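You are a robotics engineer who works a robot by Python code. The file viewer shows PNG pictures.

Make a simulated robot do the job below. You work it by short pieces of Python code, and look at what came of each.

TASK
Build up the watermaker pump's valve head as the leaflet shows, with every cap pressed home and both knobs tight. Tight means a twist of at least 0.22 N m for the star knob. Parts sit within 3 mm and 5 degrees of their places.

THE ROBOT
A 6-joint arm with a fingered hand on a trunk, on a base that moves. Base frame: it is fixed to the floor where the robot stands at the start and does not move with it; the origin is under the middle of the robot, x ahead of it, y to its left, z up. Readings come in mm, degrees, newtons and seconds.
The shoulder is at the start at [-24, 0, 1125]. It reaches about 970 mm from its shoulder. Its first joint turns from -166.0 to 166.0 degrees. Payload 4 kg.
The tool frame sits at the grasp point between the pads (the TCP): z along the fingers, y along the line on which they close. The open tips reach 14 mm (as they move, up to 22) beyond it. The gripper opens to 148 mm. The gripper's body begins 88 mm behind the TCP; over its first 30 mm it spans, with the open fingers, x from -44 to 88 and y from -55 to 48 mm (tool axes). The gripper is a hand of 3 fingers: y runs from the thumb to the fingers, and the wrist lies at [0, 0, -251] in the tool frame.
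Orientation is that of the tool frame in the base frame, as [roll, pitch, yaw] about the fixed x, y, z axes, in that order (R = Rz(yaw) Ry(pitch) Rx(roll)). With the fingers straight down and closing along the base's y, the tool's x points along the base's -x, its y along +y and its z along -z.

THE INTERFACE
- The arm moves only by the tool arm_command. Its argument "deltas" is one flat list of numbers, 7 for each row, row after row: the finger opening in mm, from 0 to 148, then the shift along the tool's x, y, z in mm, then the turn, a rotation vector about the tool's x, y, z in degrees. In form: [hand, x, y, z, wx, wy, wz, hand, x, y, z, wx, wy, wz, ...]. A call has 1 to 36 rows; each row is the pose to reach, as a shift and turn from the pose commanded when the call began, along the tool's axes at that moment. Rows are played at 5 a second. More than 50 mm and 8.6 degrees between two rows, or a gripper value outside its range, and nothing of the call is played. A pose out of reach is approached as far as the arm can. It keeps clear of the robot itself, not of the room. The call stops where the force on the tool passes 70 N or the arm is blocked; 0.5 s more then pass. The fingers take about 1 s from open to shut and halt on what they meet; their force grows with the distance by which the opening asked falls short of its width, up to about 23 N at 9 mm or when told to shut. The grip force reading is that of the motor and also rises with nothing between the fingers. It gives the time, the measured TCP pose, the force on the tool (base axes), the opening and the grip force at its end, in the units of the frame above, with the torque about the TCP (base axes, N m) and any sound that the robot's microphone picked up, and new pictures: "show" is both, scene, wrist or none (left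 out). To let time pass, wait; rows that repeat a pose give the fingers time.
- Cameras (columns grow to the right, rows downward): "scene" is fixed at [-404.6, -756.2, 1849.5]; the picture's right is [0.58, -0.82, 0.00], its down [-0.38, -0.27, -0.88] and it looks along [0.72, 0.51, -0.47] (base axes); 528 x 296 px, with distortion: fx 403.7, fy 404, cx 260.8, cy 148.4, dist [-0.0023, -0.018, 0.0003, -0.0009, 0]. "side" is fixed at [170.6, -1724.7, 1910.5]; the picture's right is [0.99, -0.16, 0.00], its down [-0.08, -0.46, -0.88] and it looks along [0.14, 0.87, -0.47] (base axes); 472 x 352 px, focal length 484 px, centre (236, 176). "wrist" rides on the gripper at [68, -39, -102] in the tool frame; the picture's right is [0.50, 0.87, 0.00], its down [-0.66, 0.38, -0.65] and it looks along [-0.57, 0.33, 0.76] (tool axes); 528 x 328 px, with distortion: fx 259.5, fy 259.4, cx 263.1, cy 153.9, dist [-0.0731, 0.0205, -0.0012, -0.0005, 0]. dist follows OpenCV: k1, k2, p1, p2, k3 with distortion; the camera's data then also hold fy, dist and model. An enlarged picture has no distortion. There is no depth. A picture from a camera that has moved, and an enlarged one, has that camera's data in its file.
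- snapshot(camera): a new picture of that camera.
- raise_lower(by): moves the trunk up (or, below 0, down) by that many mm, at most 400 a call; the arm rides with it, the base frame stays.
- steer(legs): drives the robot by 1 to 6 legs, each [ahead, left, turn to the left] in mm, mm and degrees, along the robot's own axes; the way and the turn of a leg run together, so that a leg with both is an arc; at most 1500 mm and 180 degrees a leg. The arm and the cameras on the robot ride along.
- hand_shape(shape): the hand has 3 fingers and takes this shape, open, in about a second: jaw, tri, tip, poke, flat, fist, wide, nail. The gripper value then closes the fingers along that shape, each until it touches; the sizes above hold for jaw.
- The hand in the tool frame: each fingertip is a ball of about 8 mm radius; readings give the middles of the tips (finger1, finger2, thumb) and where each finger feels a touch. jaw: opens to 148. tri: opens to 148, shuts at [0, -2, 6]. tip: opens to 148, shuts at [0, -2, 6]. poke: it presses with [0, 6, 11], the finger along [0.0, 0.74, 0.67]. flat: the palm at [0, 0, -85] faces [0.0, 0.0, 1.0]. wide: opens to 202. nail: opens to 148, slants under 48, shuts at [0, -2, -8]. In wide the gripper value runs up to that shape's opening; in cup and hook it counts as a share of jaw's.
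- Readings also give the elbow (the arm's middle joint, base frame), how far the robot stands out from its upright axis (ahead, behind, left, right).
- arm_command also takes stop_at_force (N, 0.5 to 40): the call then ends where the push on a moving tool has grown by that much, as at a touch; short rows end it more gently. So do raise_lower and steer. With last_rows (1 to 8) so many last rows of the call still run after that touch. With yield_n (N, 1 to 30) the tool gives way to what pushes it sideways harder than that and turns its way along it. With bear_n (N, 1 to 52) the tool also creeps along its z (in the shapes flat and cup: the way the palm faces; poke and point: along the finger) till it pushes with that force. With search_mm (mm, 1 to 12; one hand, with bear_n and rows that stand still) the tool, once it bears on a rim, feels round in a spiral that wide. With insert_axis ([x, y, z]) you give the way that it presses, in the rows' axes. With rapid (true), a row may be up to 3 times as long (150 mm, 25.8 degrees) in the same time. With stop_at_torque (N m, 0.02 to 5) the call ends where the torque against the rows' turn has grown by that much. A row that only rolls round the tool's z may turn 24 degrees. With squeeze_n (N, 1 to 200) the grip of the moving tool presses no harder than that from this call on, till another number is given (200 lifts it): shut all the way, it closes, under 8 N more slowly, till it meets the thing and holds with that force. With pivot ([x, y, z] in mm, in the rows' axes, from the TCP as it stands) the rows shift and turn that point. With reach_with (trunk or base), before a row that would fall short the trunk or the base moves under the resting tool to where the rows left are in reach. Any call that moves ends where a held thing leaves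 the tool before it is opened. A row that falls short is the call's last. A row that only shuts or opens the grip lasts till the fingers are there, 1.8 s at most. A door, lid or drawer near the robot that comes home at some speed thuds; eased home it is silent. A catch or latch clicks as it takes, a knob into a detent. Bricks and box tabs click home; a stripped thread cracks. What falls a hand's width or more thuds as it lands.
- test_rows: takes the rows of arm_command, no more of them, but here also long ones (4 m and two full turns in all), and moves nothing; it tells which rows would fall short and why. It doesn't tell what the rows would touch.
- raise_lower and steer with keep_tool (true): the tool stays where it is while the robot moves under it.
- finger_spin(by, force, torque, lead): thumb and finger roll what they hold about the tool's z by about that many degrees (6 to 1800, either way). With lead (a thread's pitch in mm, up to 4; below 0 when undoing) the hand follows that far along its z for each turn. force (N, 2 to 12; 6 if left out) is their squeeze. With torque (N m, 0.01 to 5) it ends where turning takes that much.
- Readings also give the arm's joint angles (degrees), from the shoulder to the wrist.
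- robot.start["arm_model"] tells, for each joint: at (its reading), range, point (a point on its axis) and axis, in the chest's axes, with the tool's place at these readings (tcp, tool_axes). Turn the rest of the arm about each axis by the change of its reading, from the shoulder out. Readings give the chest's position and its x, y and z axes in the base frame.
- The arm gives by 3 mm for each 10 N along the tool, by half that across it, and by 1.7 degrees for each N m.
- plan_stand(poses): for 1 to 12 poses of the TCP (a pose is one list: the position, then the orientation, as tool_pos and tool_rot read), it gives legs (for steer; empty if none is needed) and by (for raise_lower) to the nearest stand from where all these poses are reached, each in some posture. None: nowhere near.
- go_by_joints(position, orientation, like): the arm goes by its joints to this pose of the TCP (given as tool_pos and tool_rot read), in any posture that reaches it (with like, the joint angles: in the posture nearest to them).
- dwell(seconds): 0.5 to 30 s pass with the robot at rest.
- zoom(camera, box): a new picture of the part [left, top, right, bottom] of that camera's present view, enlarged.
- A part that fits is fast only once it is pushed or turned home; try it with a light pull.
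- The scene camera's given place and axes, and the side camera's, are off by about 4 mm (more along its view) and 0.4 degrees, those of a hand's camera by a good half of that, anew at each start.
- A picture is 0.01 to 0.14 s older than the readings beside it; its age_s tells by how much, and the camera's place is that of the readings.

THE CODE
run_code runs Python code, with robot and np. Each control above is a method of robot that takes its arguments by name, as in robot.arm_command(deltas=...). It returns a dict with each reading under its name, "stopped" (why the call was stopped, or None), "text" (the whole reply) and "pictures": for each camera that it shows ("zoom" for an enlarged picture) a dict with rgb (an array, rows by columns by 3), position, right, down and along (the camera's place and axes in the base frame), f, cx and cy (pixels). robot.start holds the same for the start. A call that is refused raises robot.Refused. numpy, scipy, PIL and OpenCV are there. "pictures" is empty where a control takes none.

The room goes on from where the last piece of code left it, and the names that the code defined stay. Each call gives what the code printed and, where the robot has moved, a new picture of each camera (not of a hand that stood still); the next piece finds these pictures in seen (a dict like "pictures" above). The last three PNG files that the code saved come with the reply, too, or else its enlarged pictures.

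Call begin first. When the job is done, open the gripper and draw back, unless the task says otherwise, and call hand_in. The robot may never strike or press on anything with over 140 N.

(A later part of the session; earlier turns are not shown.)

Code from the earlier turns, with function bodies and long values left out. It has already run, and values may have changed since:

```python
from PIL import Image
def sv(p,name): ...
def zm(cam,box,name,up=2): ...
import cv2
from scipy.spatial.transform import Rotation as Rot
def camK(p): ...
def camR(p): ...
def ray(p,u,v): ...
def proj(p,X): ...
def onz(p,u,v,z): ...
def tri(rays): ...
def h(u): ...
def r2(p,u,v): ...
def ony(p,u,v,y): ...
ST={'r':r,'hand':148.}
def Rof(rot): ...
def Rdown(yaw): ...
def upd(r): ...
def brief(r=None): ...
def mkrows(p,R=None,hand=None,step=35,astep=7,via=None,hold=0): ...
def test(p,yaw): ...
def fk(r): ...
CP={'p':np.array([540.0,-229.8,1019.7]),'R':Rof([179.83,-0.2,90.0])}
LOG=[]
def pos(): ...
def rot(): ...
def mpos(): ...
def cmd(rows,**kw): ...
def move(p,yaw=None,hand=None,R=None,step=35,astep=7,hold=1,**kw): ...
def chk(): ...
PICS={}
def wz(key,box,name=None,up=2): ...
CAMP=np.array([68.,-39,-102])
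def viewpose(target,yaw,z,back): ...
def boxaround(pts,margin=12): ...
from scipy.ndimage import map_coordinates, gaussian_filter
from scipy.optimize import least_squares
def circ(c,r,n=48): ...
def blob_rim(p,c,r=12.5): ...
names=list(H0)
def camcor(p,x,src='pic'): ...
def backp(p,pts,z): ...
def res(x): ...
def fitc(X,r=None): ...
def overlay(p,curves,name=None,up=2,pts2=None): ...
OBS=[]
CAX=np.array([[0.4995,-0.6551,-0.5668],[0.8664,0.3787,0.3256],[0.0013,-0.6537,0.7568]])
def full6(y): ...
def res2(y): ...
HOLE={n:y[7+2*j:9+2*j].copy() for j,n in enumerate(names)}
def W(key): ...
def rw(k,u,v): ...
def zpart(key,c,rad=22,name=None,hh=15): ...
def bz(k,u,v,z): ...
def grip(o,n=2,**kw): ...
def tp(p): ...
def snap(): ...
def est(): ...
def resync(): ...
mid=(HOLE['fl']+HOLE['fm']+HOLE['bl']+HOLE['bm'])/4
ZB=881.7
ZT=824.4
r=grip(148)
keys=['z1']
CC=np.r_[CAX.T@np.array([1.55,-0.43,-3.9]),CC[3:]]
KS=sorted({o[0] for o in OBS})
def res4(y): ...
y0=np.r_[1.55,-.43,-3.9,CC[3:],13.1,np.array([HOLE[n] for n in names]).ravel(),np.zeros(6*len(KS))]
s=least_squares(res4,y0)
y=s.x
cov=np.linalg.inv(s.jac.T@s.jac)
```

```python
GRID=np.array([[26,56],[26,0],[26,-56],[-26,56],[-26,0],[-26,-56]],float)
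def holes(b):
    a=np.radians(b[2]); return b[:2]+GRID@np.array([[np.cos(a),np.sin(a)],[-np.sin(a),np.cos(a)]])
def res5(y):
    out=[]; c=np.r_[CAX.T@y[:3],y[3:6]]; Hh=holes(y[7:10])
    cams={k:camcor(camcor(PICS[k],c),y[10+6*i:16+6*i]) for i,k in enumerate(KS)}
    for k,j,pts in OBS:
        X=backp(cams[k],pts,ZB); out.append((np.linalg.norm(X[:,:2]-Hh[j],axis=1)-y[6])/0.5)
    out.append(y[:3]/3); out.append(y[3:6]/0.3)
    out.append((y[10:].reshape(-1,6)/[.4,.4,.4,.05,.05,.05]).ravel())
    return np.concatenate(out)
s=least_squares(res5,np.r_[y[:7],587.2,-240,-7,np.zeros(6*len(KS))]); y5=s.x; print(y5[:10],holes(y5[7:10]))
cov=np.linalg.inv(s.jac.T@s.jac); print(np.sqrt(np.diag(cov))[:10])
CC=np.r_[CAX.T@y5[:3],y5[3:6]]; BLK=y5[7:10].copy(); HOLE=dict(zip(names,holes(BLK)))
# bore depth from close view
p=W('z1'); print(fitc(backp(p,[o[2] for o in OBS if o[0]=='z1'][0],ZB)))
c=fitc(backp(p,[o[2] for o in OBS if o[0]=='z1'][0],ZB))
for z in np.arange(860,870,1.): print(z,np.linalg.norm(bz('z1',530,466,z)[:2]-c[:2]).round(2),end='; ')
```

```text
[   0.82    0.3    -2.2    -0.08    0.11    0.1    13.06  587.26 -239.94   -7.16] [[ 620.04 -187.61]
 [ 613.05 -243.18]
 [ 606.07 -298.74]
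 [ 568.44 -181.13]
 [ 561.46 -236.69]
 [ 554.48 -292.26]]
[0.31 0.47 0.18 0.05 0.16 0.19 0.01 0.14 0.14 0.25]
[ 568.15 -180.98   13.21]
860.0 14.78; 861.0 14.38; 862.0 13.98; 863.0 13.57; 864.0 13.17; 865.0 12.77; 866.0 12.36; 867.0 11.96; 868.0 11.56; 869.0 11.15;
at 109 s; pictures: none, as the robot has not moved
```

```python
from scipy.spatial import ConvexHull
def score(img,kind):
    f=np.asarray(img).astype(float); R,G,B=f[...,0],f[...,1],f[...,2]; S=R+G+B+30
    if kind=='red': return np.clip((R-np.maximum(G,B))/S,0,0.2)*5
    if kind=='blue': return np.clip((B-G)/S-0.05,0,0.15)*6
    if kind=='cap': return np.clip((R-B)/S+0.03,0,0.15)*6
    if kind=='cage': return f.min(2)/255
    if kind=='knob': return -np.log(S)
def model_pts(c,circles,Rm=None):
    pts=np.vstack([circ([0,0,z],r,72) for r,z in circles])
    if Rm is not None: pts=pts@Rm.T
    return pts+c
def silfit(p,c0,circles,kind,rng=3.0,free=2,sign=1,use=None,it=5,minstep=0.15,Rm=None):
    g=gaussian_filter(score(p['rgb'],kind),0.8)*sign; Hh,Wd=g.shape; c=np.array(c0,float)
    for k in range(it):
        X=model_pts(c,circles,Rm); uv=proj(p,X); hv=ConvexHull(uv).vertices
        P3=[];N=[];U=[]
        L=np.linalg.norm(np.roll(uv[hv],-1,0)-uv[hv],axis=1); tot=L.sum(); cs=np.r_[0,np.cumsum(L)]
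        for t in np.linspace(0,tot,90,endpoint=False):
            i=np.searchsorted(cs,t,side='right')-1; a,b=hv[i],hv[(i+1)%len(hv)]; f=(t-cs[i])/L[i]
            e=(uv[b]-uv[a])/L[i]; n=np.array([e[1],-e[0]]); u=uv[a]+f*(uv[b]-uv[a])
            if n@(u-uv[hv].mean(0))<0: n=-n
            x3=X[a]+f*(X[b]-X[a])
            if use is not None and not use(x3-c,n): continue
            P3.append(x3);N.append(n);U.append(u)
        P3,N,U=map(np.array,(P3,N,U))
        ppm=p['f']/((c-p['position'])@np.array(p['along'])); w=max(rng*0.6**k,0.8)*ppm
        ss=np.linspace(-w,w,41); E=[];ok=[]
        for u,n in zip(U,N):
            Lp=u+np.outer(ss,n)
            if Lp.min()<0 or Lp[:,0].max()>Wd-1 or Lp[:,1].max()>Hh-1: E.append(u); ok.append(False); continue
            v=map_coordinates(g,[Lp[:,1],Lp[:,0]],order=1); dv=-gaussian_filter(np.gradient(v),1.0); j=np.argmax(dv)
            lo,hi=max(0,j-4),min(41,j+5); wt=np.clip(dv[lo:hi]-0.5*dv[j],0,None)
            E.append(u+n*(ss[lo:hi]@wt/max(wt.sum(),1e-9))); ok.append(v[:j+1].max()-v[j:].min()>minstep and 0<j<40)
        E=np.array(E); ok=np.array(ok)
        if ok.sum()<10: return None
        def rs(d):
            dd=np.r_[d[:2],d[2] if free==3 else 0]
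            return np.sum((proj(p,P3[ok]+dd)-E[ok])*N[ok],1)/ppm-(d[2] if free=='r' else 0)
        s=least_squares(rs,np.zeros(3 if free in(3,'r') else 2),loss='cauchy',f_scale=max(0.15,0.8*0.6**k),diff_step=None,x_scale=1.0,jac='3-point')
        c[:2]+=s.x[:2]
        if free==3: c[2]+=s.x[2]
    return dict(c=c,E=E[ok],n=int(ok.sum()),res=float(np.median(np.abs(s.fun))),dr=float(s.x[2]) if free=='r' else 0.)
MOD={'red':[(5.6,0),(6.6,-.5),(7,-1.5),(7,-13)],'blue':[(5.6,0),(6.6,-.5),(7,-1.5),(7,-13)],'cap':[(15,0),(16.2,-.6),(16.7,-1.8),(16.7,-17.3)],'cage':[(12.6,0)]}
TOP={'red':855.5,'blue':855.5,'cap':841.7,'cage':848.6}
def coarse(p,kind,guess):
    f=np.asarray(p['rgb']).astype(float); g=score(f,kind)
    m=(g>(0.85 if kind=='blue' else 0.6 if kind!='cage' else 0.62)).astype(np.uint8)
    n,lab,st,cen=cv2.connectedComponentsWithStats(m); best=None
    for i in range(1,n):
        if st[i,4]<25: continue
        X=onz(p,*cen[i],guess[2]-{'red':7,'blue':7,'cap':8,'cage':3}[kind]); d=np.linalg.norm(X[:2]-guess[:2])
        if best is None or d<best[0]: best=(d,X,st[i,4])
    return best
def locate(kind,guess,name='a.png',ztop=None,key='loc',docoarse=True):
    z=TOP[kind] if ztop is None else ztop
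    c=np.array([guess[0],guess[1],z],float)
    if docoarse:
        b=coarse(camcor(snap(),CC),kind,c)
        if b is None or b[0]>12: print('NOT FOUND near guess',b); return None
        c[:2]=b[1][:2]
    zpart(key,c-[0,0,12],rad=20,hh=14); p=W(key)
    f=silfit(p,c,MOD[kind],kind,free='r',rng=4,use=(lambda d,n:d[2]>-12) if kind in('red','blue') else None)
    c=f['c']; T,Rt=tp(PICS[key])
    if name: overlay(p,[model_pts(c,MOD[kind][:1]+MOD[kind][-1:])],name,up=1,pts2=f['E'])
    print(kind,'at',c,'rel tool',c-T,'n',f['n'],'res %.2f dr %.2f'%(f['res'],f['dr']))
    return c,c-T
r=grip(40)
move([540,0,990],60); move([466,160,910],90); r=grip(40); chk()
p=camcor(snap(),CC); print(coarse(p,'red',np.array([466,160,855.])))
```

```text
cmd [466. 160. 910.] meas-cmd [-0.9  0.6 -1.2] fk-cmd [-0.76  0.51 -1.24] rot m [ 0.1 -0.1 -0. ] rot fk [-0.03 -0.07 -0.05] F [-0.7, 0.4, -0.1]
(np.float64(6.256066153983636), array([463.98, 154.08, 848.  ]), np.int32(543))
at 116 s; pictures: scene, wrist, side
```

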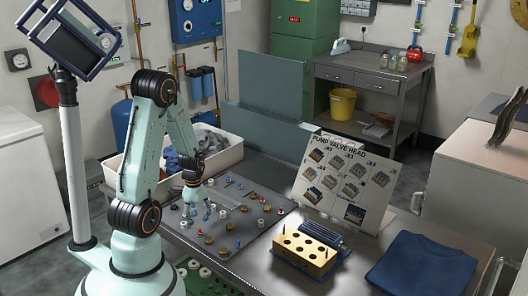

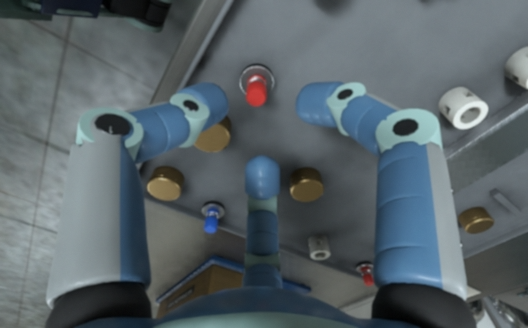

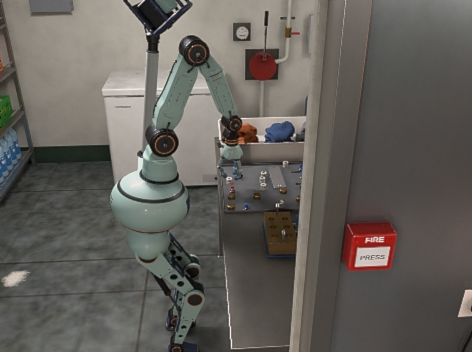

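```python
c,d=locate('red',[464,154],'a.png')
move(pos()+[d[0],d[1],d[2]+25],hand=30,hold=2); r=grip(30); chk()
c,d=locate('red',c,'b.png')
p=W('loc'); overlay(p,[model_pts(c,[(12.7,-25),(12.7,-31),(7,-1.5)])],'c.png')
```

```text
red at [464.62 153.11 855.5 ] rel tool [  0.61  -8.1  -53.15] n 54 res 0.03 dr -0.09
cmd [466.61 151.9  881.85] meas-cmd [-0.11 -0.4  -3.65] fk-cmd [-1.64 -0.21 -2.52] rot m [ 0.1 -0.1 -0. ] rot fk [-0.03 -0.03  0.07] F [0.0, -0.4, 0.3]
red at [466.57 152.36 855.5 ] rel tool [  0.64  -0.12 -25.37] n 55 res 0.03 dr -0.18
at 117 s; pictures: scene, wrist, side, a.png, b.png, c.png
```

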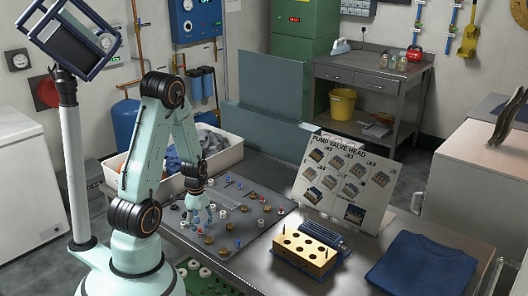

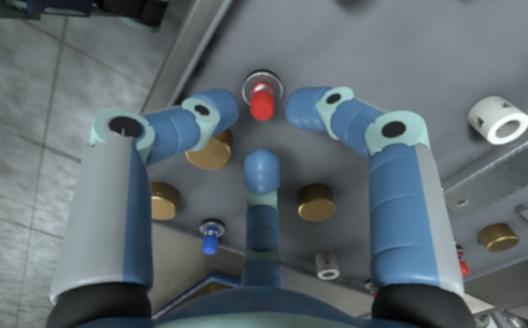

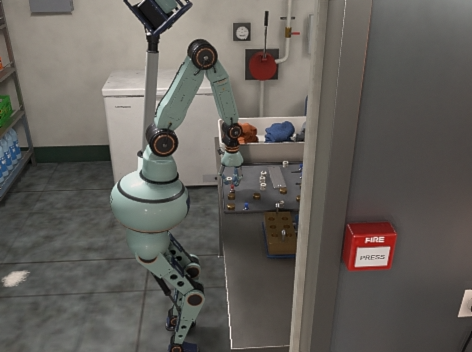

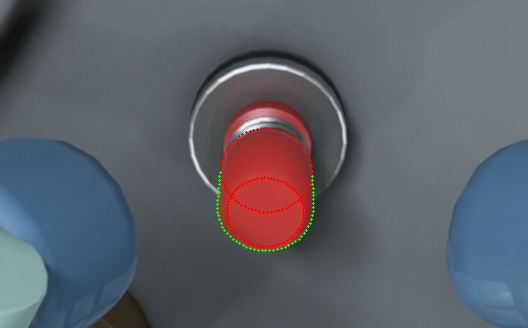

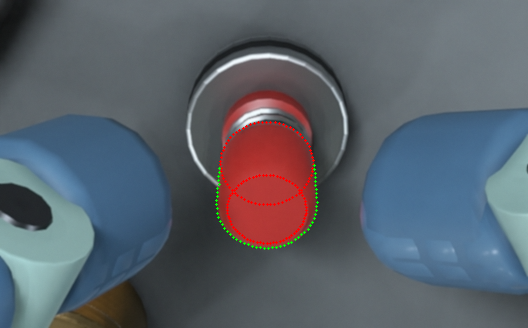

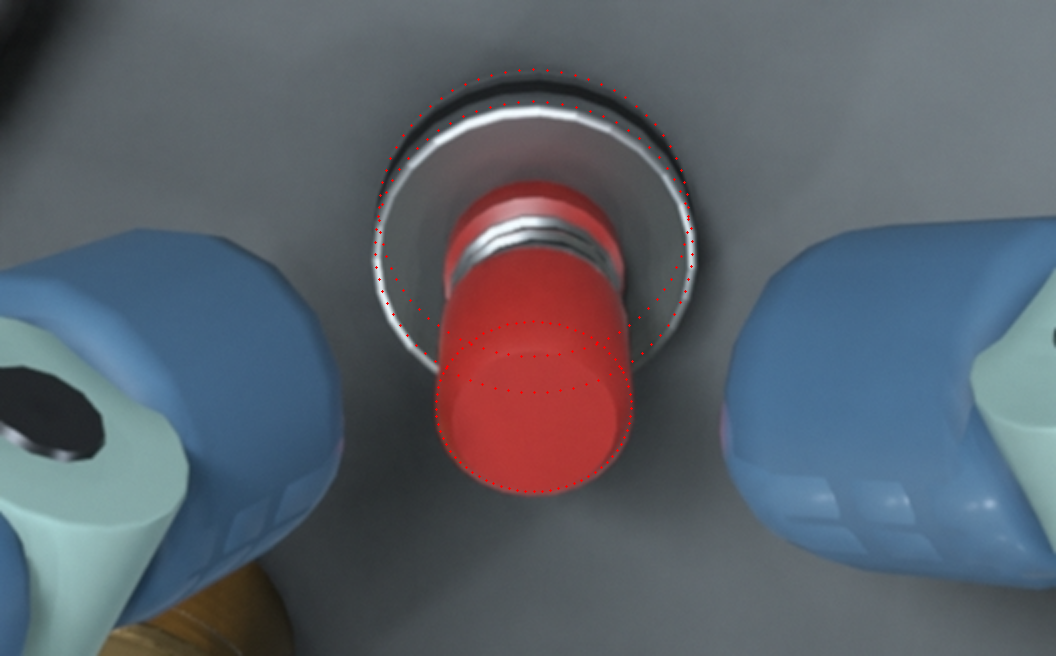

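```python
BL=[]  # (q, reading - fk)
for l in LOG: BL.append((np.array(l['q']),l['mp']-l['fp']))
def best(add=True):
    r=ST['r']; fp,fR=fk(r); q=np.array(r['joint angles']); a,Ra=est()
    if add and (not BL or np.abs(BL[-1][0]-q).max()>0.15 or len(BL[-1])<3):
        BL.append((q,a-fp,1))
    Q=np.array([b[0] for b in BL]); Y=np.array([b[1] for b in BL]); sc=np.array([50,50,1,50,80,80,150.])
    def K(A,B): return 1.0*np.exp(-0.5*(((A[:,None]-B[None])/sc)**2).sum(-1))
    b=(K(q[None],Q)@np.linalg.solve(K(Q,Q)+0.8*np.eye(len(Q)),Y))[0]
    p=0.7*(fp+b)+0.18*a+0.12*mpos()
    return p,Rot.from_matrix([Ra,fR,Rof(r['tool_rot'])]).mean().as_matrix()
_cmd0=cmd
def cmd(rows,**kw):
    n=len(LOG); r=_cmd0(rows,**kw); l=LOG[-1]
    if np.abs(BL[-1][0]-np.array(l['q'])).max()>0.5: BL.append((np.array(l['q']),l['mp']-l['fp']))
    return r
def resync(): CP['p'],CP['R']=best()
def wz(key,box,name=None,up=2):
    p=robot.zoom(camera='wrist',box=[int(round(b)) for b in box])['pictures']['zoom'] if box is not None else snap()
    p=dict(p); T,Rt=best(); p['position']=T+Rt@CAMP; p['right'],p['down'],p['along']=(Rt@CAX).T
    PICS[key]=p
    if name:
        im=Image.fromarray(np.asarray(p['rgb']).astype(np.uint8)); im.resize((im.width*up,im.height*up),Image.LANCZOS).save(name)
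    return p
print(best()[0],pos())
c,d=locate('red',c,None)
move(pos()+d+[0,0,1.0],hold=2,step=8); print(best()[0]); brief()
r=grip(0,n=3,squeeze_n=12); print(r['text'])
wz('g',[200,60,330,170],'a.png')
```

```text
[465.44 152.04 879.36] [466.61 151.9  881.85]
red at [465.61 152.74 855.5 ] rel tool [  0.17   0.7  -23.86] n 55 res 0.03 dr -0.10
[466.68 152.25 857.37]
t 118.9 pos [466.0, 151.2, 857.9] rot [179.9, -0.1, 90.0] F [0.5, -0.3, 0.7] M [0.0, -0.02, -0.02] open 30.0 grip 0.1 stopped None {'mean force': [-0.43, -0.15, 0.1], "joints allow a turn about the tool's z of": [160.0, -190.0]}
time_s: 120.7
tool_pos: [465.7, 152.7, 856.0]
tool_rot: [179.9, -0.1, 90.0]
ft_force: [0.2, -0.3, 1.1]
mean force: [-0.27, 0.2, 0.31]
moment: [-0.02, -0.04, -0.01]
opening: 9.4
grip_force: 12.6
shape: tip
fingertips: [[11.8, 7.3, 4.9], [-11.0, 7.6, 4.7], [0.4, -10.0, 6.2]]
touch: [[7.3, 4.2, 4.5], [-5.4, 4.2, 4.8], [0.2, -5.5, 6.0]]
joint angles: [-8.5, 19.6, 0.0, 143.1, -6.8, 9.8, 15.2]
elbow: [372.1, 134.0, 1442.7]
joints allow a turn about the tool's z of: [160.0, -190.0]
trunk travel left (down, up): [-275.0, 42.0]
robot x, y, heading: [196.0, 109.1, 0.1]
stands out: [324.0, 278.0, 353.0, 260.0]
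chest position: [139.0, 107.6, 1129.2]
chest axes: [[0.9912, 0.0014, -0.1323], [-0.0014, 1.0, 0.0], [0.1323, 0.0002, 0.9912]]
at 121 s; pictures: scene, wrist, side, a.png
```

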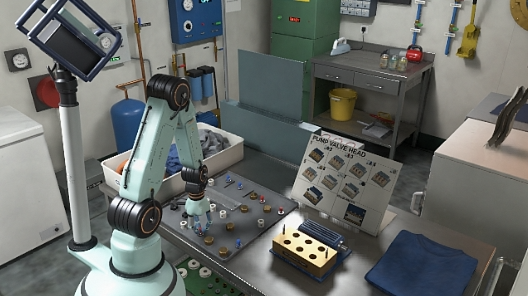

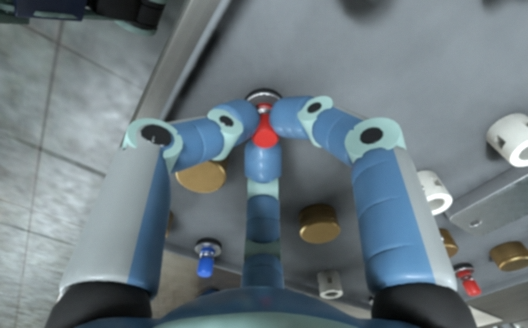

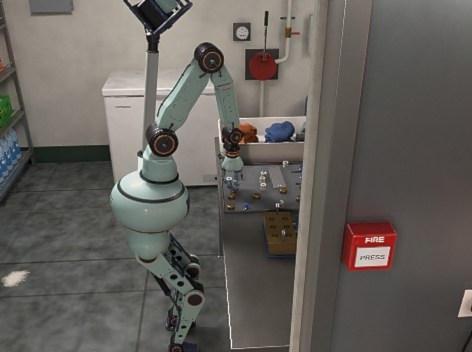

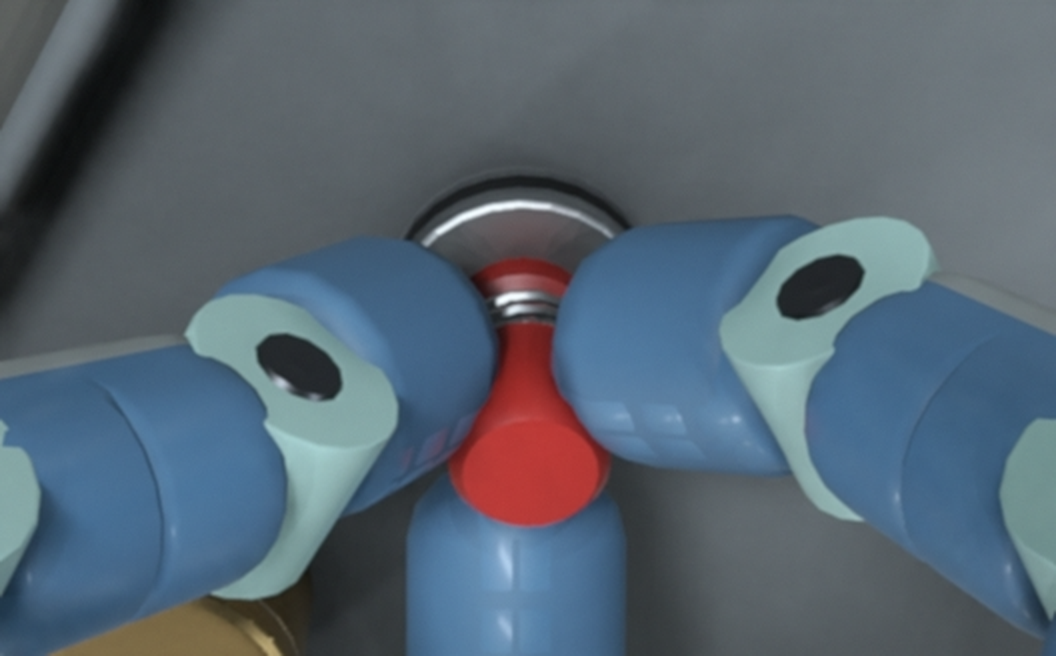

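```python
zg=best()[0][2]; print('grasp z',zg)
def toolcam(key):
    p=dict(PICS[key]); p['position']=CAMP.copy(); p['right'],p['down'],p['along']=CAX.T
    return camcor(p,CC)
def tcirc(x,y,z,r,n=72): return circ([x,y,z],r,n)
move(pos()+[0,0,15],step=6); move(pos()+[0,0,60]); brief()
wz('g2',[228,78,300,156],'b.png')
zb=zg-ZT
overlay(toolcam('g2'),[tcirc(0,0,zb,12.7),tcirc(0,0,zb-6,12.7),tcirc(0,0,zb-31,5.6),tcirc(0,0,zb-29.5,7)],'a.png')
```

```text
grasp z 856.2491542292928
t 123.0 pos [465.1, 152.4, 932.1] rot [179.9, -0.1, 90.0] F [-0.6, 0.1, -0.2] M [0.05, 0.0, -0.04] open 9.4 grip 11.9 stopped None {'touch': [[6.2, 4.3, 5.1], [-6.1, 4.0, 6.1], [0.2, -4.7, 5.1]], "joints allow a turn about the tool's z of": [160.0, -180.0]}
at 123 s; pictures: scene, wrist, side, b.png, a.png
```

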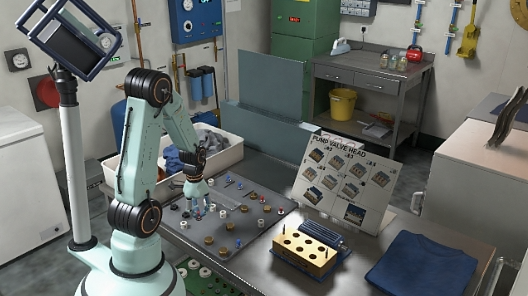

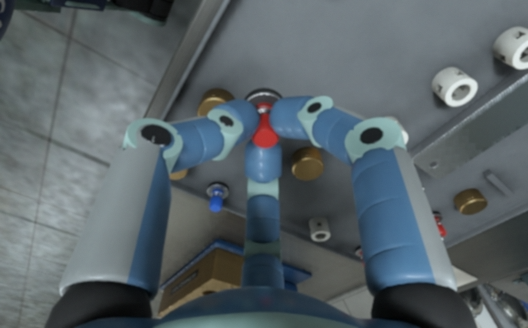

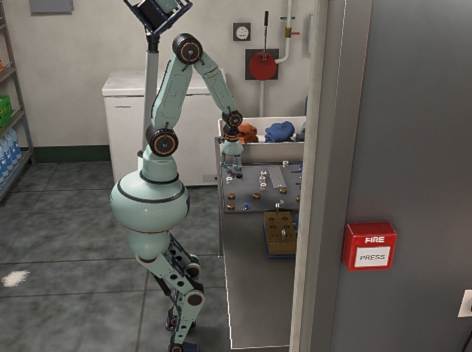

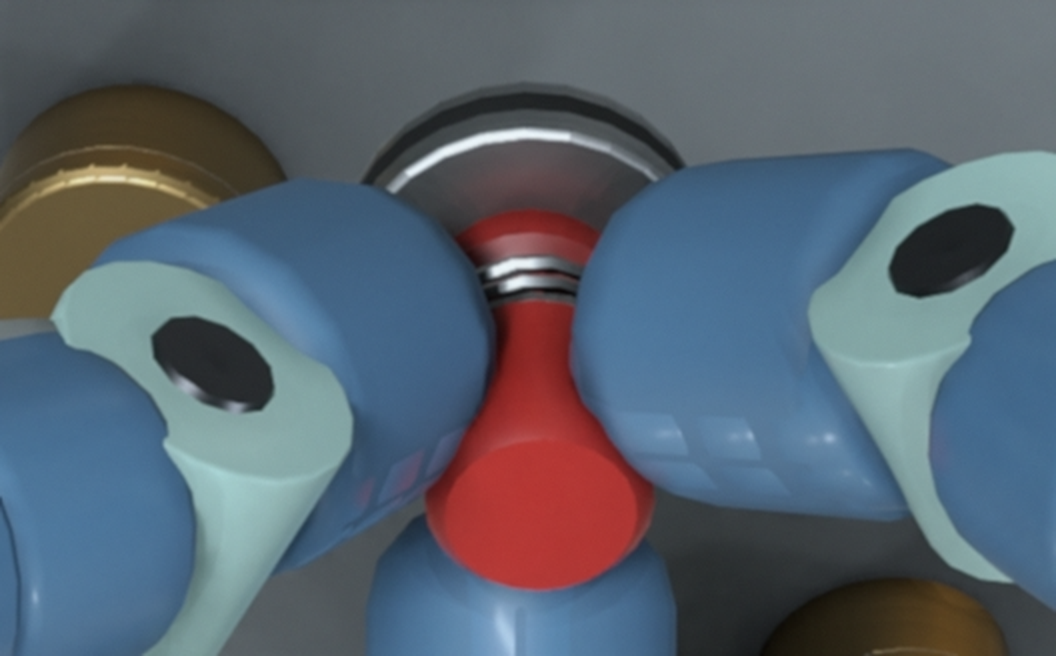

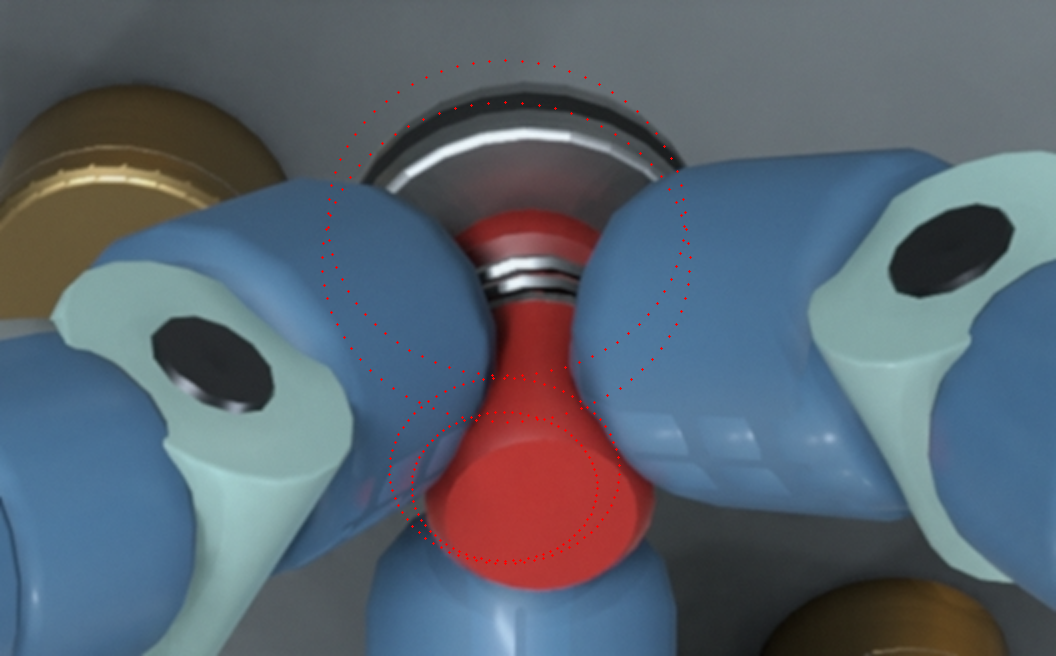

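```python
def arcfit(p,c0,r,g,angs,mode='min',w0=3.0,it=4,freer=False,zs=1):
    """fit a horizontal circle (x,y) at fixed z to a ridge/edge along the given angles (deg, in the frame of p)"""
    c=np.array(c0,float); a=np.radians(angs); dirs=np.c_[np.cos(a),np.sin(a),0*a]; Hh,Wd=g.shape
    for k in range(it):
        w=max(w0*0.55**k,0.7); ss=np.linspace(-w,w,41); X=[]
        for dd in dirs:
            P=c+np.outer(r+ss,dd); L=proj(p,P)
            if L.min()<0 or L[:,0].max()>Wd-1 or L[:,1].max()>Hh-1: continue
            v=map_coordinates(g,[L[:,1],L[:,0]],order=1)
            s={'min':-v,'max':v,'fall':-np.gradient(v),'rise':np.gradient(v)}[mode]; s=gaussian_filter(s,1.0); j=np.argmax(s)
            if 0<j<40: X.append(P[j])
        X=np.array(X)
        if len(X)<6: return None
        f=least_squares(lambda y:np.linalg.norm(X[:,:2]-y[:2],axis=1)-(y[2] if freer else r),[c[0],c[1],r],loss='cauchy',f_scale=max(0.12,0.6*0.55**k))
        c[:2]=f.x[:2]
        if freer: r=f.x[2]
    return dict(c=c,r=r,X=X,n=len(X),res=float(np.median(np.abs(f.fun))))
def gray(p,s=1.0): return gaussian_filter(np.asarray(p['rgb']).astype(float).mean(2),s)
# calibrate O-ring height on the standing valve (camera azimuth in base frame: yaw+30)
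p=W('loc')
for z in (ZT+1.5,ZT+2.5,ZT+3.5):
    f=arcfit(p,[c[0],c[1],z],12.5,gray(p),120+np.linspace(-50,50,41),'min',1.5); print(z-ZT,f['c']-c,f['res'])
def inhand_valve(kind,zb,name='a.png'):
    wz('g2',[228,78,300,156]); p=toolcam('g2')
    t=arcfit(p,[-0.5,1.5,zb-29.5],6.9,gaussian_filter(score(p['rgb'],kind),1),150+np.linspace(-75,75,41),'fall',3.5)
    b=arcfit(p,[t['c'][0],t['c'][1],zb-ORZ],12.5,gray(p),-30+np.linspace(-45,45,41),'min',2.0)
    overlay(p,[tcirc(*t['c'],6.9),tcirc(*b['c'],12.5)],name,up=1,pts2=np.vstack([proj(p,t['X']),proj(p,b['X'])]))
    print('top',t['c'],t['n'],round(t['res'],2),'disc',b['c'],b['n'],round(b['res'],2))
    return t['c'],b['c']
ORZ=2.5
t,b=inhand_valve('red',zb)
```

```text
1.5 [  0.39  -0.59 -29.6 ] 0.035772051413433203
2.5 [  0.18  -0.23 -28.6 ] 0.03543459811222682
3.5 [ -0.02   0.12 -27.6 ] 0.03494808749090872
top [-0.84  2.93  2.35] 41 0.04 disc [-0.42  2.02 29.35] 41 0.04
at 123 s; pictures: a.png
```

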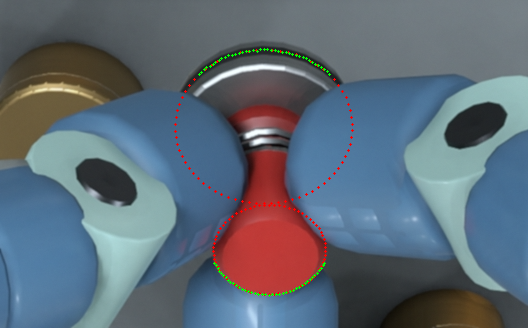

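```python
ORZ=3.2
t,b=inhand_valve('red',zb,None)
def align_R(yaw,axis):
    a=np.array(axis,float); a/=np.linalg.norm(a); v=np.cross(a,[0,0,1.]); s=np.linalg.norm(v)
    return Rdown(yaw)@Rot.from_rotvec(v/max(s,1e-9)*np.arcsin(s)).as_matrix()
def held(t,b,zb):
    a=(b-t)/np.linalg.norm(b-t); return a,b+a*(zb-b[2])/a[2]
ax,bot=held(t,b,zb); print(ax,bot)
ZSAFE=985
def goover(xy,yaw,R=None,z=ZSAFE):
    p=pos()
    if p[2]<z-5: move([p[0],p[1],z],hold=0)
    move([xy[0],xy[1],z],yaw,R=R)
YAW={'bl':87,'bm':87,'br':79,'fl':138,'fm':138,'fr':147}
def bore_vs_part(n,bot,name='a.png'):
    wz('k',[215,55,313,135]); p=W('k'); T,Rt=tp(PICS['k'])
    az=np.degrees(np.arctan2(*(p['position'][:2]-HOLE[n])[::-1]))
    f=arcfit(p,[*HOLE[n],ZB],13.15,np.log(gray(p)+5),az+np.linspace(-55,55,45),'rise',2.5)
    B=T+Rt@bot
    if name: overlay(p,[circ(f['c'],13.15,72),circ(B+[0,0,ORZ],12.5,72)],name,up=1,pts2=proj(p,f['X']))
    print('bore seen-known',f['c'][:2]-HOLE[n],f['n'],round(f['res'],2),'part bottom',B,'need',f['c']-B)
    return f['c']-B,np.r_[HOLE[n],ZB]-B
n='bl'; R=align_R(YAW[n],ax)
goover(HOLE[n]-(R@bot)[:2],None,R); resync()
move(np.r_[HOLE[n],ZB+12]-R@bot,R=R,hold=2); brief()
dv,dk=bore_vs_part(n,bot)
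```

```text
top [-0.84  2.93  2.35] 41 0.04 disc [-0.12  1.84 28.65] 41 0.04
[ 0.03 -0.04  1.  ] [-0.03  1.71 31.85]
t 127.6 pos [618.9, -186.9, 925.5] rot [177.3, 1.7, 87.0] F [-0.1, 0.1, -0.2] M [0.0, 0.01, -0.04] open 9.4 grip 11.7 stopped None {'mean force': [0.52, -0.41, -0.75], 'touch': [[6.7, 3.6, 5.2], [-5.9, 4.6, 5.3], [-0.3, -4.6, 5.9]], "joints allow a turn about the tool's z of": [200.0, -130.0]}
bore seen-known [ 0.03 -0.03] 45 0.03 part bottom [ 622.36 -188.14  894.46] need [ -2.3    0.5  -12.76]
at 128 s; pictures: scene, wrist, side, a.png
```

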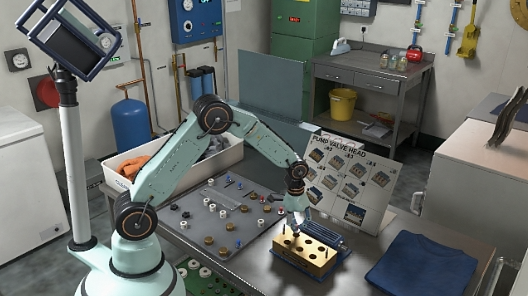

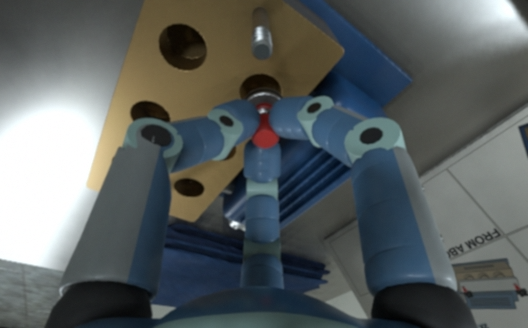

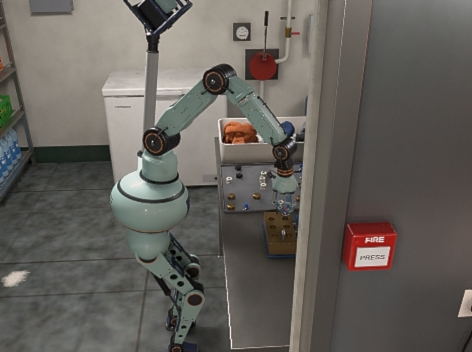

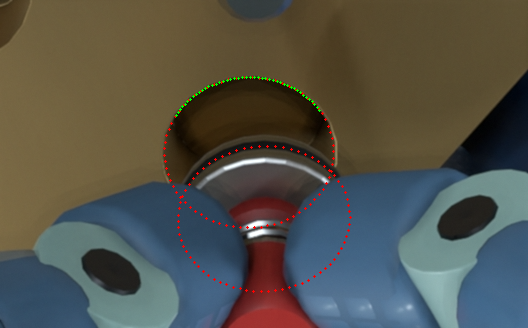

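```python
for l in LOG[-4:]: print(l['cp'],l['mp'],l['fp'],l['q'])
move(pos()+dv+[0,0,8],hold=2); 
dv,dk=bore_vs_part(n,bot); chk()
```

```text
[466.77 152.61 933.99] [465.1 152.4 932.1] [465.76 152.9  932.21] [-8.9, 5.5, 0.0, 142.4, -2.9, 24.5, 11.5]
[466.77 152.61 985.  ] [466.7 153.7 982.9] [465.7  152.67 982.82] [-9.1, -2.5, 0.0, 140.0, -2.2, 34.9, 10.9]
[ 617.07 -186.55  985.  ] [ 618.2 -186.8  985.5] [ 618.28 -186.15  985.09] [34.2, 25.9, 0.0, 96.4, 5.2, 48.9, -34.2]
[ 617.07 -186.55  925.44] [ 618.9 -186.9  925.5] [ 618.99 -187.29  925.93] [33.9, 31.1, 0.0, 98.8, 6.3, 40.7, -35.2]
bore seen-known [ 0.04 -0.65] 45 0.03 part bottom [ 618.86 -187.83  890.15] need [ 1.22 -0.43 -8.45]
cmd [ 614.77 -186.05  920.68] meas-cmd [-0.07 -0.75  0.72] fk-cmd [ 0.98 -0.85  1.04] rot m [-0.33 -0.33  0.04] rot fk [-0.28 -0.43  0.13] F [0.2, -0.4, 0.4]
at 129 s; pictures: scene, wrist, side, a.png
```

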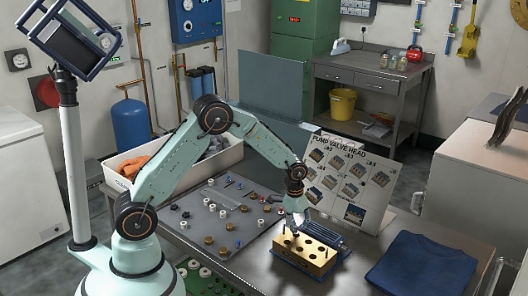

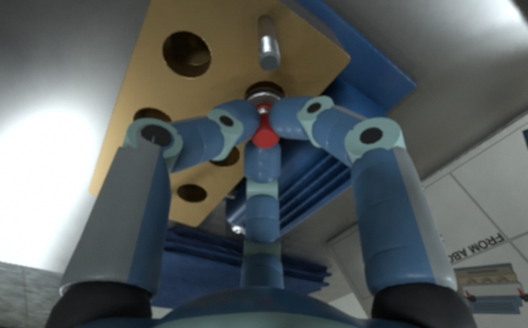

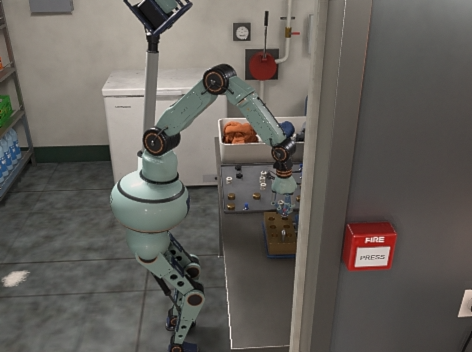

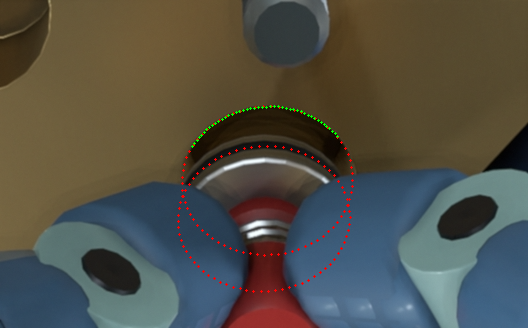

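```python
r=grip(0,n=6); dv,dk=bore_vs_part(n,bot,None)
for i in range(3):
    move(pos()+[dv[0],dv[1],max(dv[2]+5,-3)],hold=4); dv,dk=bore_vs_part(n,bot); print(ST['r']['joint angles'])
    if np.linalg.norm(dv[:2])<0.3: break
```

```text
bore seen-known [-0.18 -0.48] 45 0.03 part bottom [ 618.62 -187.65  890.18] need [ 1.23 -0.45 -8.48]
bore seen-known [-0.4  -0.46] 45 0.03 part bottom [ 619.39 -187.87  886.35] need [ 0.25 -0.2  -4.65]
[34.0, 31.6, 0.0, 99.6, 6.5, 39.4, -35.4]
bore seen-known [-0.36 -0.5 ] 45 0.03 part bottom [ 619.4  -187.87  886.38] need [ 0.27 -0.24 -4.68]
[34.0, 31.6, 0.0, 99.6, 6.5, 39.4, -35.4]
bore seen-known [-0.35 -0.47] 45 0.03 part bottom [ 619.4  -187.87  886.38] need [ 0.28 -0.21 -4.68]
[34.0, 31.6, 0.0, 99.6, 6.5, 39.4, -35.4]
at 133 s; pictures: scene, wrist, side, a.png
```

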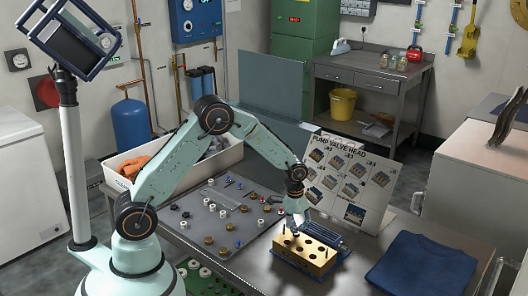

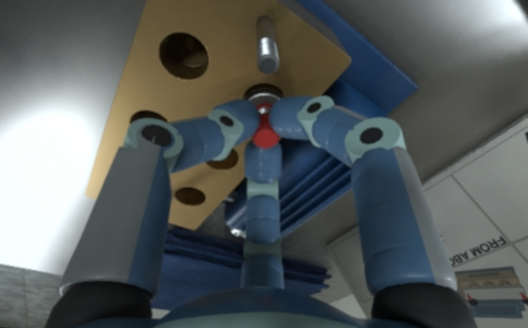

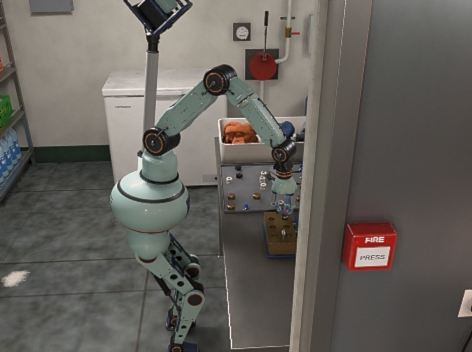

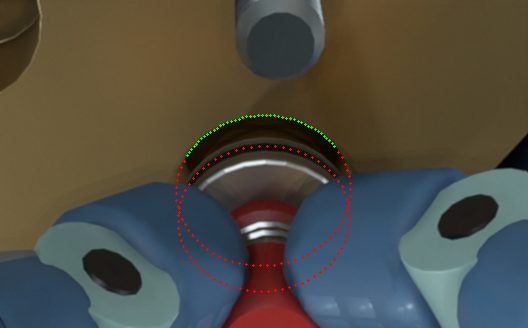

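```python
def down(dist,f=4,step=1.5,hand=None,dxy=(0,0),**kw):
    hand=ST['hand'] if hand is None else hand
    n=int(np.ceil(abs(dist)/step)); d=rot().T@np.array([dxy[0],dxy[1],-dist],float)
    return cmd([[hand,*(d*k/n),0,0,0] for k in range(1,n+1)],stop_at_force=f,**kw)
def partz(bot):
    T,Rt=best(); return T+Rt@bot
r=down(24,4); brief(); print('depth',ZB-partz(bot)[2],partz(bot)[:2]-HOLE[n])
wz('g',[200,60,330,170],'a.png')
```

```text
t 136.8 pos [615.8, -185.8, 897.9] rot [177.3, 1.9, 87.0] F [0.5, -0.8, 1.4] M [0.03, -0.02, -0.01] open 10.4 grip 11.6 stopped stopped in row 16: the force on the tool changed by as much as was asked; the commanded pose now lies on the row's line, as far along as the tool got {'touch': [[7.8, 3.5, 5.3], [-6.1, 3.7, 4.7], [0.1, -4.6, 6.5]], "joints allow a turn about the tool's z of": [200.0, -130.0], 'stopped in row 16': "the force on the tool changed by as much as was asked; the commanded pose now lies on the row's line, as far along as the tool got"}
depth 16.080519802828917 [-0.44  0.02]
at 137 s; pictures: scene, wrist, side, a.png
```

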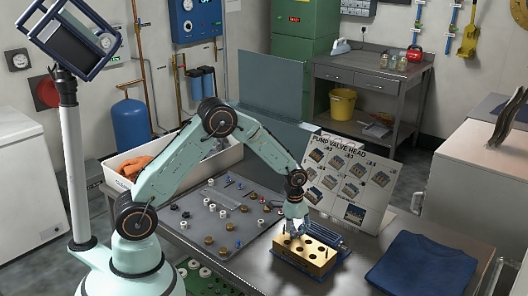

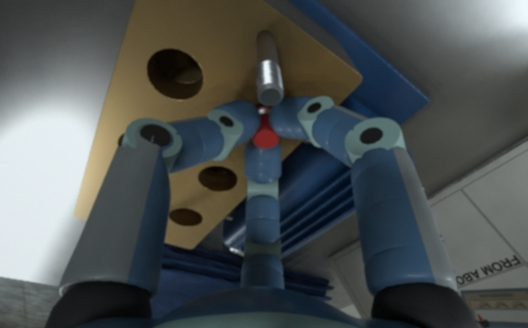

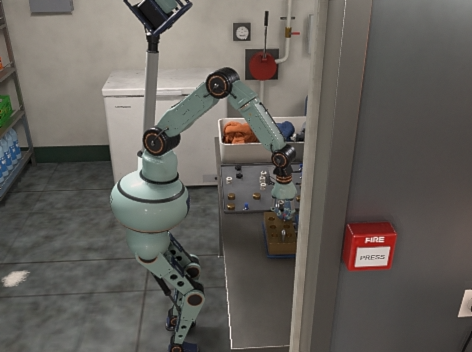

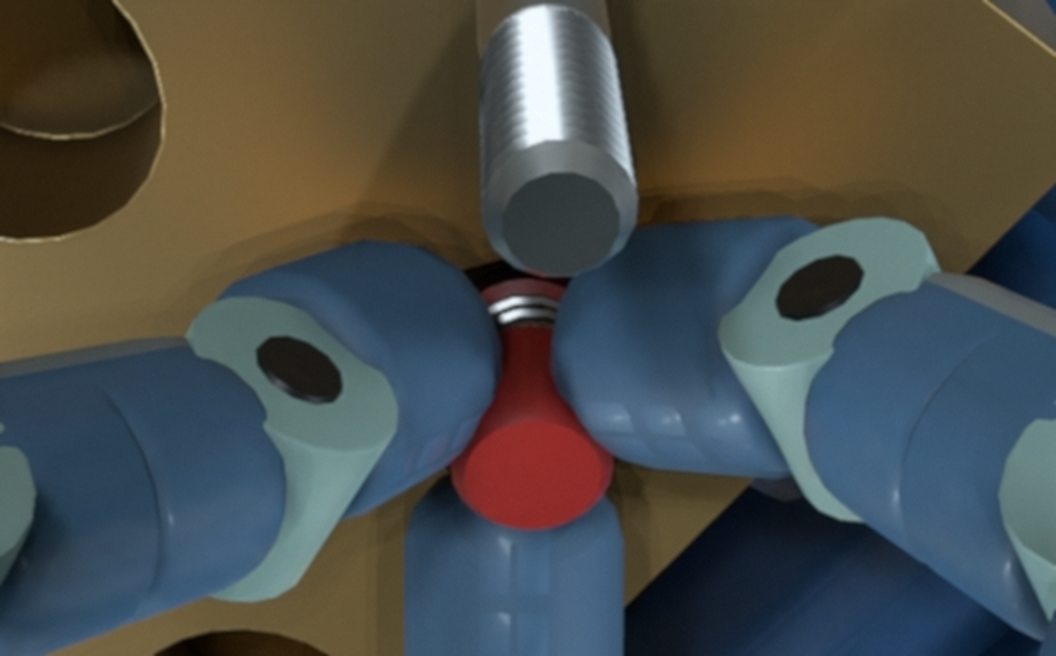

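```python
r=grip(26,n=3); brief()
move(pos()+[0,0,12],step=6); move(pos()+[0,0,20],hold=2)
def seat_height(kind,n,z0,name='a.png'):
    c=np.r_[HOLE[n],z0]; zpart('s',c-[0,0,6],rad=20,hh=12); p=W('s')
    f=silfit(p,c,MOD[kind],kind,free='r',rng=4,use=(lambda d,n:d[2]>-6) if kind in('red','blue') else None)
    # slide along the view ray until over the bore centre
    o=p['position']; d=f['c']-o; k=((HOLE[n]-o[:2])@d[:2])/(d[:2]@d[:2]); X=o+k*d
    overlay(p,[model_pts(f['c'],MOD[kind][:1])],name,up=1,pts2=f['E'])
    print(n,kind,'top over block %.1f'%(X[2]-ZB),'side off',X[:2]-HOLE[n],'n',f['n'],'res %.2f'%f['res'])
    return X[2]-ZB
seat_height('red','bl',ZB+13)
```

```text
t 138.5 pos [615.8, -185.7, 897.8] rot [177.3, 1.9, 87.0] F [0.5, -0.4, 1.5] M [0.01, 0.03, 0.03] open 24.4 grip 0.0 stopped None {'mean force': [0.51, -0.13, 0.92], 'touch': [None, None, [3.7, -18.5, 14.3]], "joints allow a turn about the tool's z of": [200.0, -130.0]}
bl red top over block 12.5 side off [-0.82 -0.47] n 43 res 0.03
at 141 s; pictures: scene, wrist, side, a.png
```

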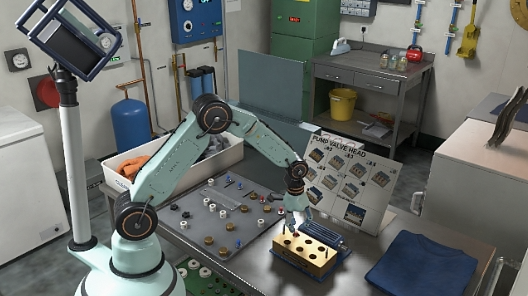

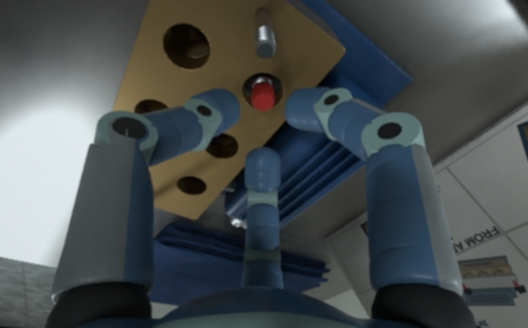

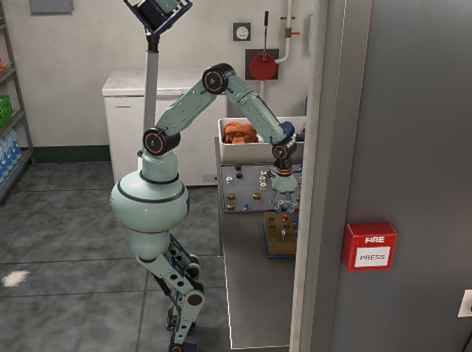

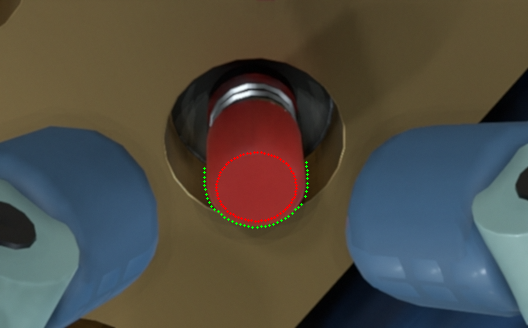

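```python
def approach(kind,guess,yaw,opening,zs=ZSAFE):
    top=TOP[kind]
    if abs(ST['hand']-opening)>1 and pos()[2]<zs-5: move([*pos()[:2],zs],hold=0)
    if abs(ST['hand']-opening)>1: grip(opening,n=1)
    goover(guess,yaw,z=zs); resync()
    move([guess[0],guess[1],top+55],yaw,hold=2)
    o=locate(kind,guess,None)
    if o is None: return None
    c,d=o
    move(pos()+d+[0,0,28],hold=2)
    return locate(kind,c,'a.png')
def take(kind,o,dz,off=(0,0),sq=12,lift=60):
    c,d=o
    move(pos()+d+[0,0,dz]-rot()@[off[0],off[1],0],hold=2,step=8)
    r=ST['r']
    if r.get('touch') or np.linalg.norm(r['ft_force'])>3: print('unexpected touch'); brief(); return None
    r=grip(0,n=3,squeeze_n=sq); brief(); zg=best()[0][2]
    if not r.get('touch') or any(x is None for x in r['touch']): print('not all touch'); return None
    move(pos()+[0,0,12],step=6,hold=0); move(pos()+[0,0,lift-12]); print('zg',zg)
    return zg-ZT
o=approach('red',[784.7,82.9],120,30)
if o is not None:
    zb=take('red',o,1.8,(-0.4,2.0))
    if zb: t,b=inhand_valve('red',zb,'b.png'); ax,bot=held(t,b,zb); print(ax,bot)
```

```text
red at [785.57  81.37 855.5 ] rel tool [  0.69   0.27 -54.41] n 54 res 0.06 dr -0.11
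red at [785.41  81.2  855.5 ] rel tool [  0.23   1.45 -28.91] n 56 res 0.05 dr -0.08
t 150.4 pos [783.9, 83.1, 856.0] rot [179.8, 0.1, 120.1] F [0.4, -0.3, -1.0] M [0.01, -0.02, 0.01] open 8.6 grip 9.1 stopped None {'mean force': [-0.12, 0.03, 0.15], 'touch': [[3.7, 3.9, 6.2], [-9.2, 5.4, 6.0], [-1.1, -5.6, 5.9]], "joints allow a turn about the tool's z of": [200.0, -140.0]}
zg 856.1732687401633
top [-3.3   2.    2.27] 41 0.04 disc [-2.14  1.56 28.57] 41 0.04
[ 0.04 -0.02  1.  ] [-2.    1.5  31.77]
at 153 s; pictures: scene, wrist, side, a.png, b.png
```

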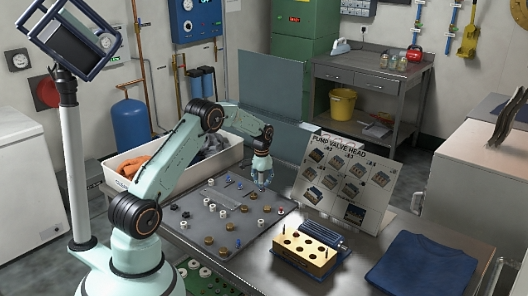

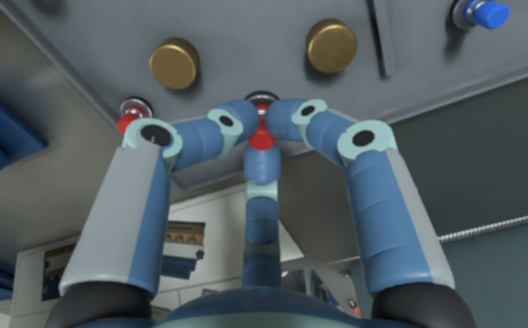

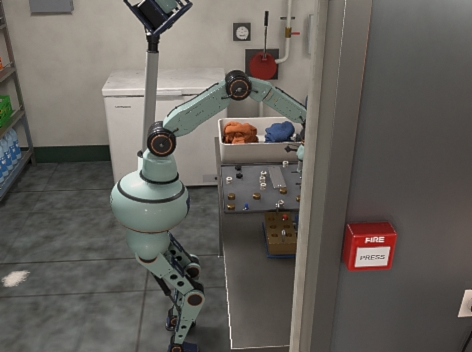

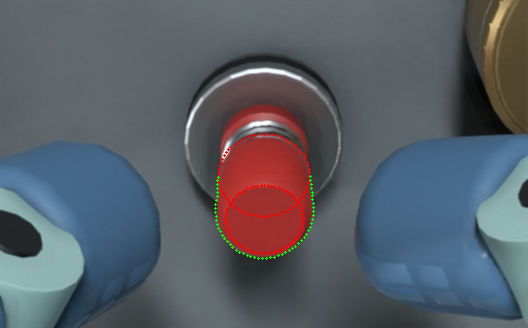

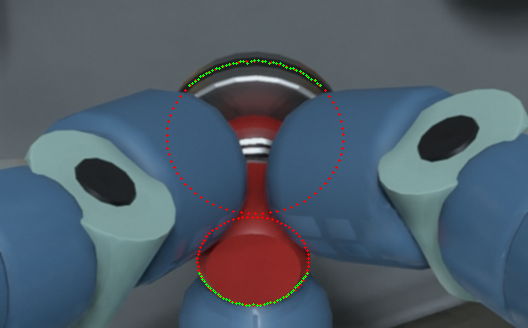

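```python
FL=np.diag([1.,-1,-1])
def inhand_valve(kind,zb,name='a.png'):
    wz('g2',[228,78,300,156]); p=toolcam('g2')
    t0=arcfit(p,[-1,1.5,zb-29.5],6.9,gaussian_filter(score(p['rgb'],kind),1),150+np.linspace(-75,75,41),'fall',3.5)
    t=silfit(p,[t0['c'][0],t0['c'][1],zb-31.1],MOD[kind],kind,rng=1.5,free='r',Rm=FL,use=lambda d,n:n[1]>0.15)
    b=arcfit(p,[t['c'][0],t['c'][1],zb-ORZ],12.5,gray(p),-30+np.linspace(-45,45,41),'min',2.0)
    if name: overlay(p,[tcirc(*t['c'],5.6),tcirc(*b['c'],12.5)],name,up=1,pts2=np.vstack([t['E'],proj(p,b['X'])]))
    print('top',t['c'],t['n'],round(t['res'],2),round(t['dr'],2),'disc',b['c'],b['n'],round(b['res'],2))
    return t['c'],b['c']
t,b=inhand_valve('red',zb,None); ax,bot=held(t,b,zb); print(ax,bot)
def center_over(n,ax,bot,yaw=None,name='a.png'):
    R=align_R(YAW[n] if yaw is None else yaw,ax)
    goover(HOLE[n]-(R@bot)[:2],None,R); resync()
    move(np.r_[HOLE[n],ZB+12]-R@bot,R=R,hold=2)
    dv,dk=bore_vs_part(n,bot,None)
    for hh in (8,5,3.5):
        if np.linalg.norm(dv[:2])>6: print('too far'); return None
        move(pos()+[0.8*dv[0],0.8*dv[1],dv[2]+hh],hold=3); dv,dk=bore_vs_part(n,bot,name)
        if hh<=5 and np.linalg.norm(dv[:2])<0.4: break
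    return dv
n='bm'; dv=center_over(n,ax,bot)
if dv is not None and np.linalg.norm(dv[:2])<0.8:
    r=down(-dv[2]+19,4); brief(); print('depth',ZB-partz(bot)[2],partz(bot)[:2]-HOLE[n])
```

```text
top [-2.7   1.67  0.67] 33 0.02 -0.07 disc [-2.14  1.55 28.57] 41 0.03
[ 0.02 -0.    1.  ] [-2.08  1.53 31.77]
bore seen-known [-0.24 -0.19] 45 0.03 part bottom [ 614.2  -242.83  892.43] need [ -1.38  -0.53 -10.73]
bore seen-known [-0.34 -0.13] 45 0.03 part bottom [ 612.04 -244.12  889.17] need [ 0.68  0.81 -7.47]
bore seen-known [-0.27  0.13] 45 0.03 part bottom [ 612.44 -242.58  886.76] need [ 0.35 -0.47 -5.06]
bore seen-known [-0.11  0.32] 45 0.03 part bottom [ 613.16 -243.15  885.8 ] need [-0.21  0.29 -4.1 ]
t 165.8 pos [612.0, -240.3, 896.4] rot [179.8, 1.4, 87.1] F [0.5, -1.0, 0.5] M [-0.01, 0.02, 0.0] open 8.2 grip 11.9 stopped stopped in row 16: the force on the tool changed by as much as was asked; the commanded pose now lies on the row's line, as far along as the tool got {'touch': [[3.3, 5.2, 6.0], [-7.5, 6.1, 5.4], [-0.3, -6.5, 6.7]], "joints allow a turn about the tool's z of": [210.0, -130.0], 'stopped in row 16': "the force on the tool changed by as much as was asked; the commanded pose now lies on the row's line, as far along as the tool got"}
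depth 17.430537481950523 [ 0.9  -0.33]
at 166 s; pictures: scene, wrist, side, a.png
```

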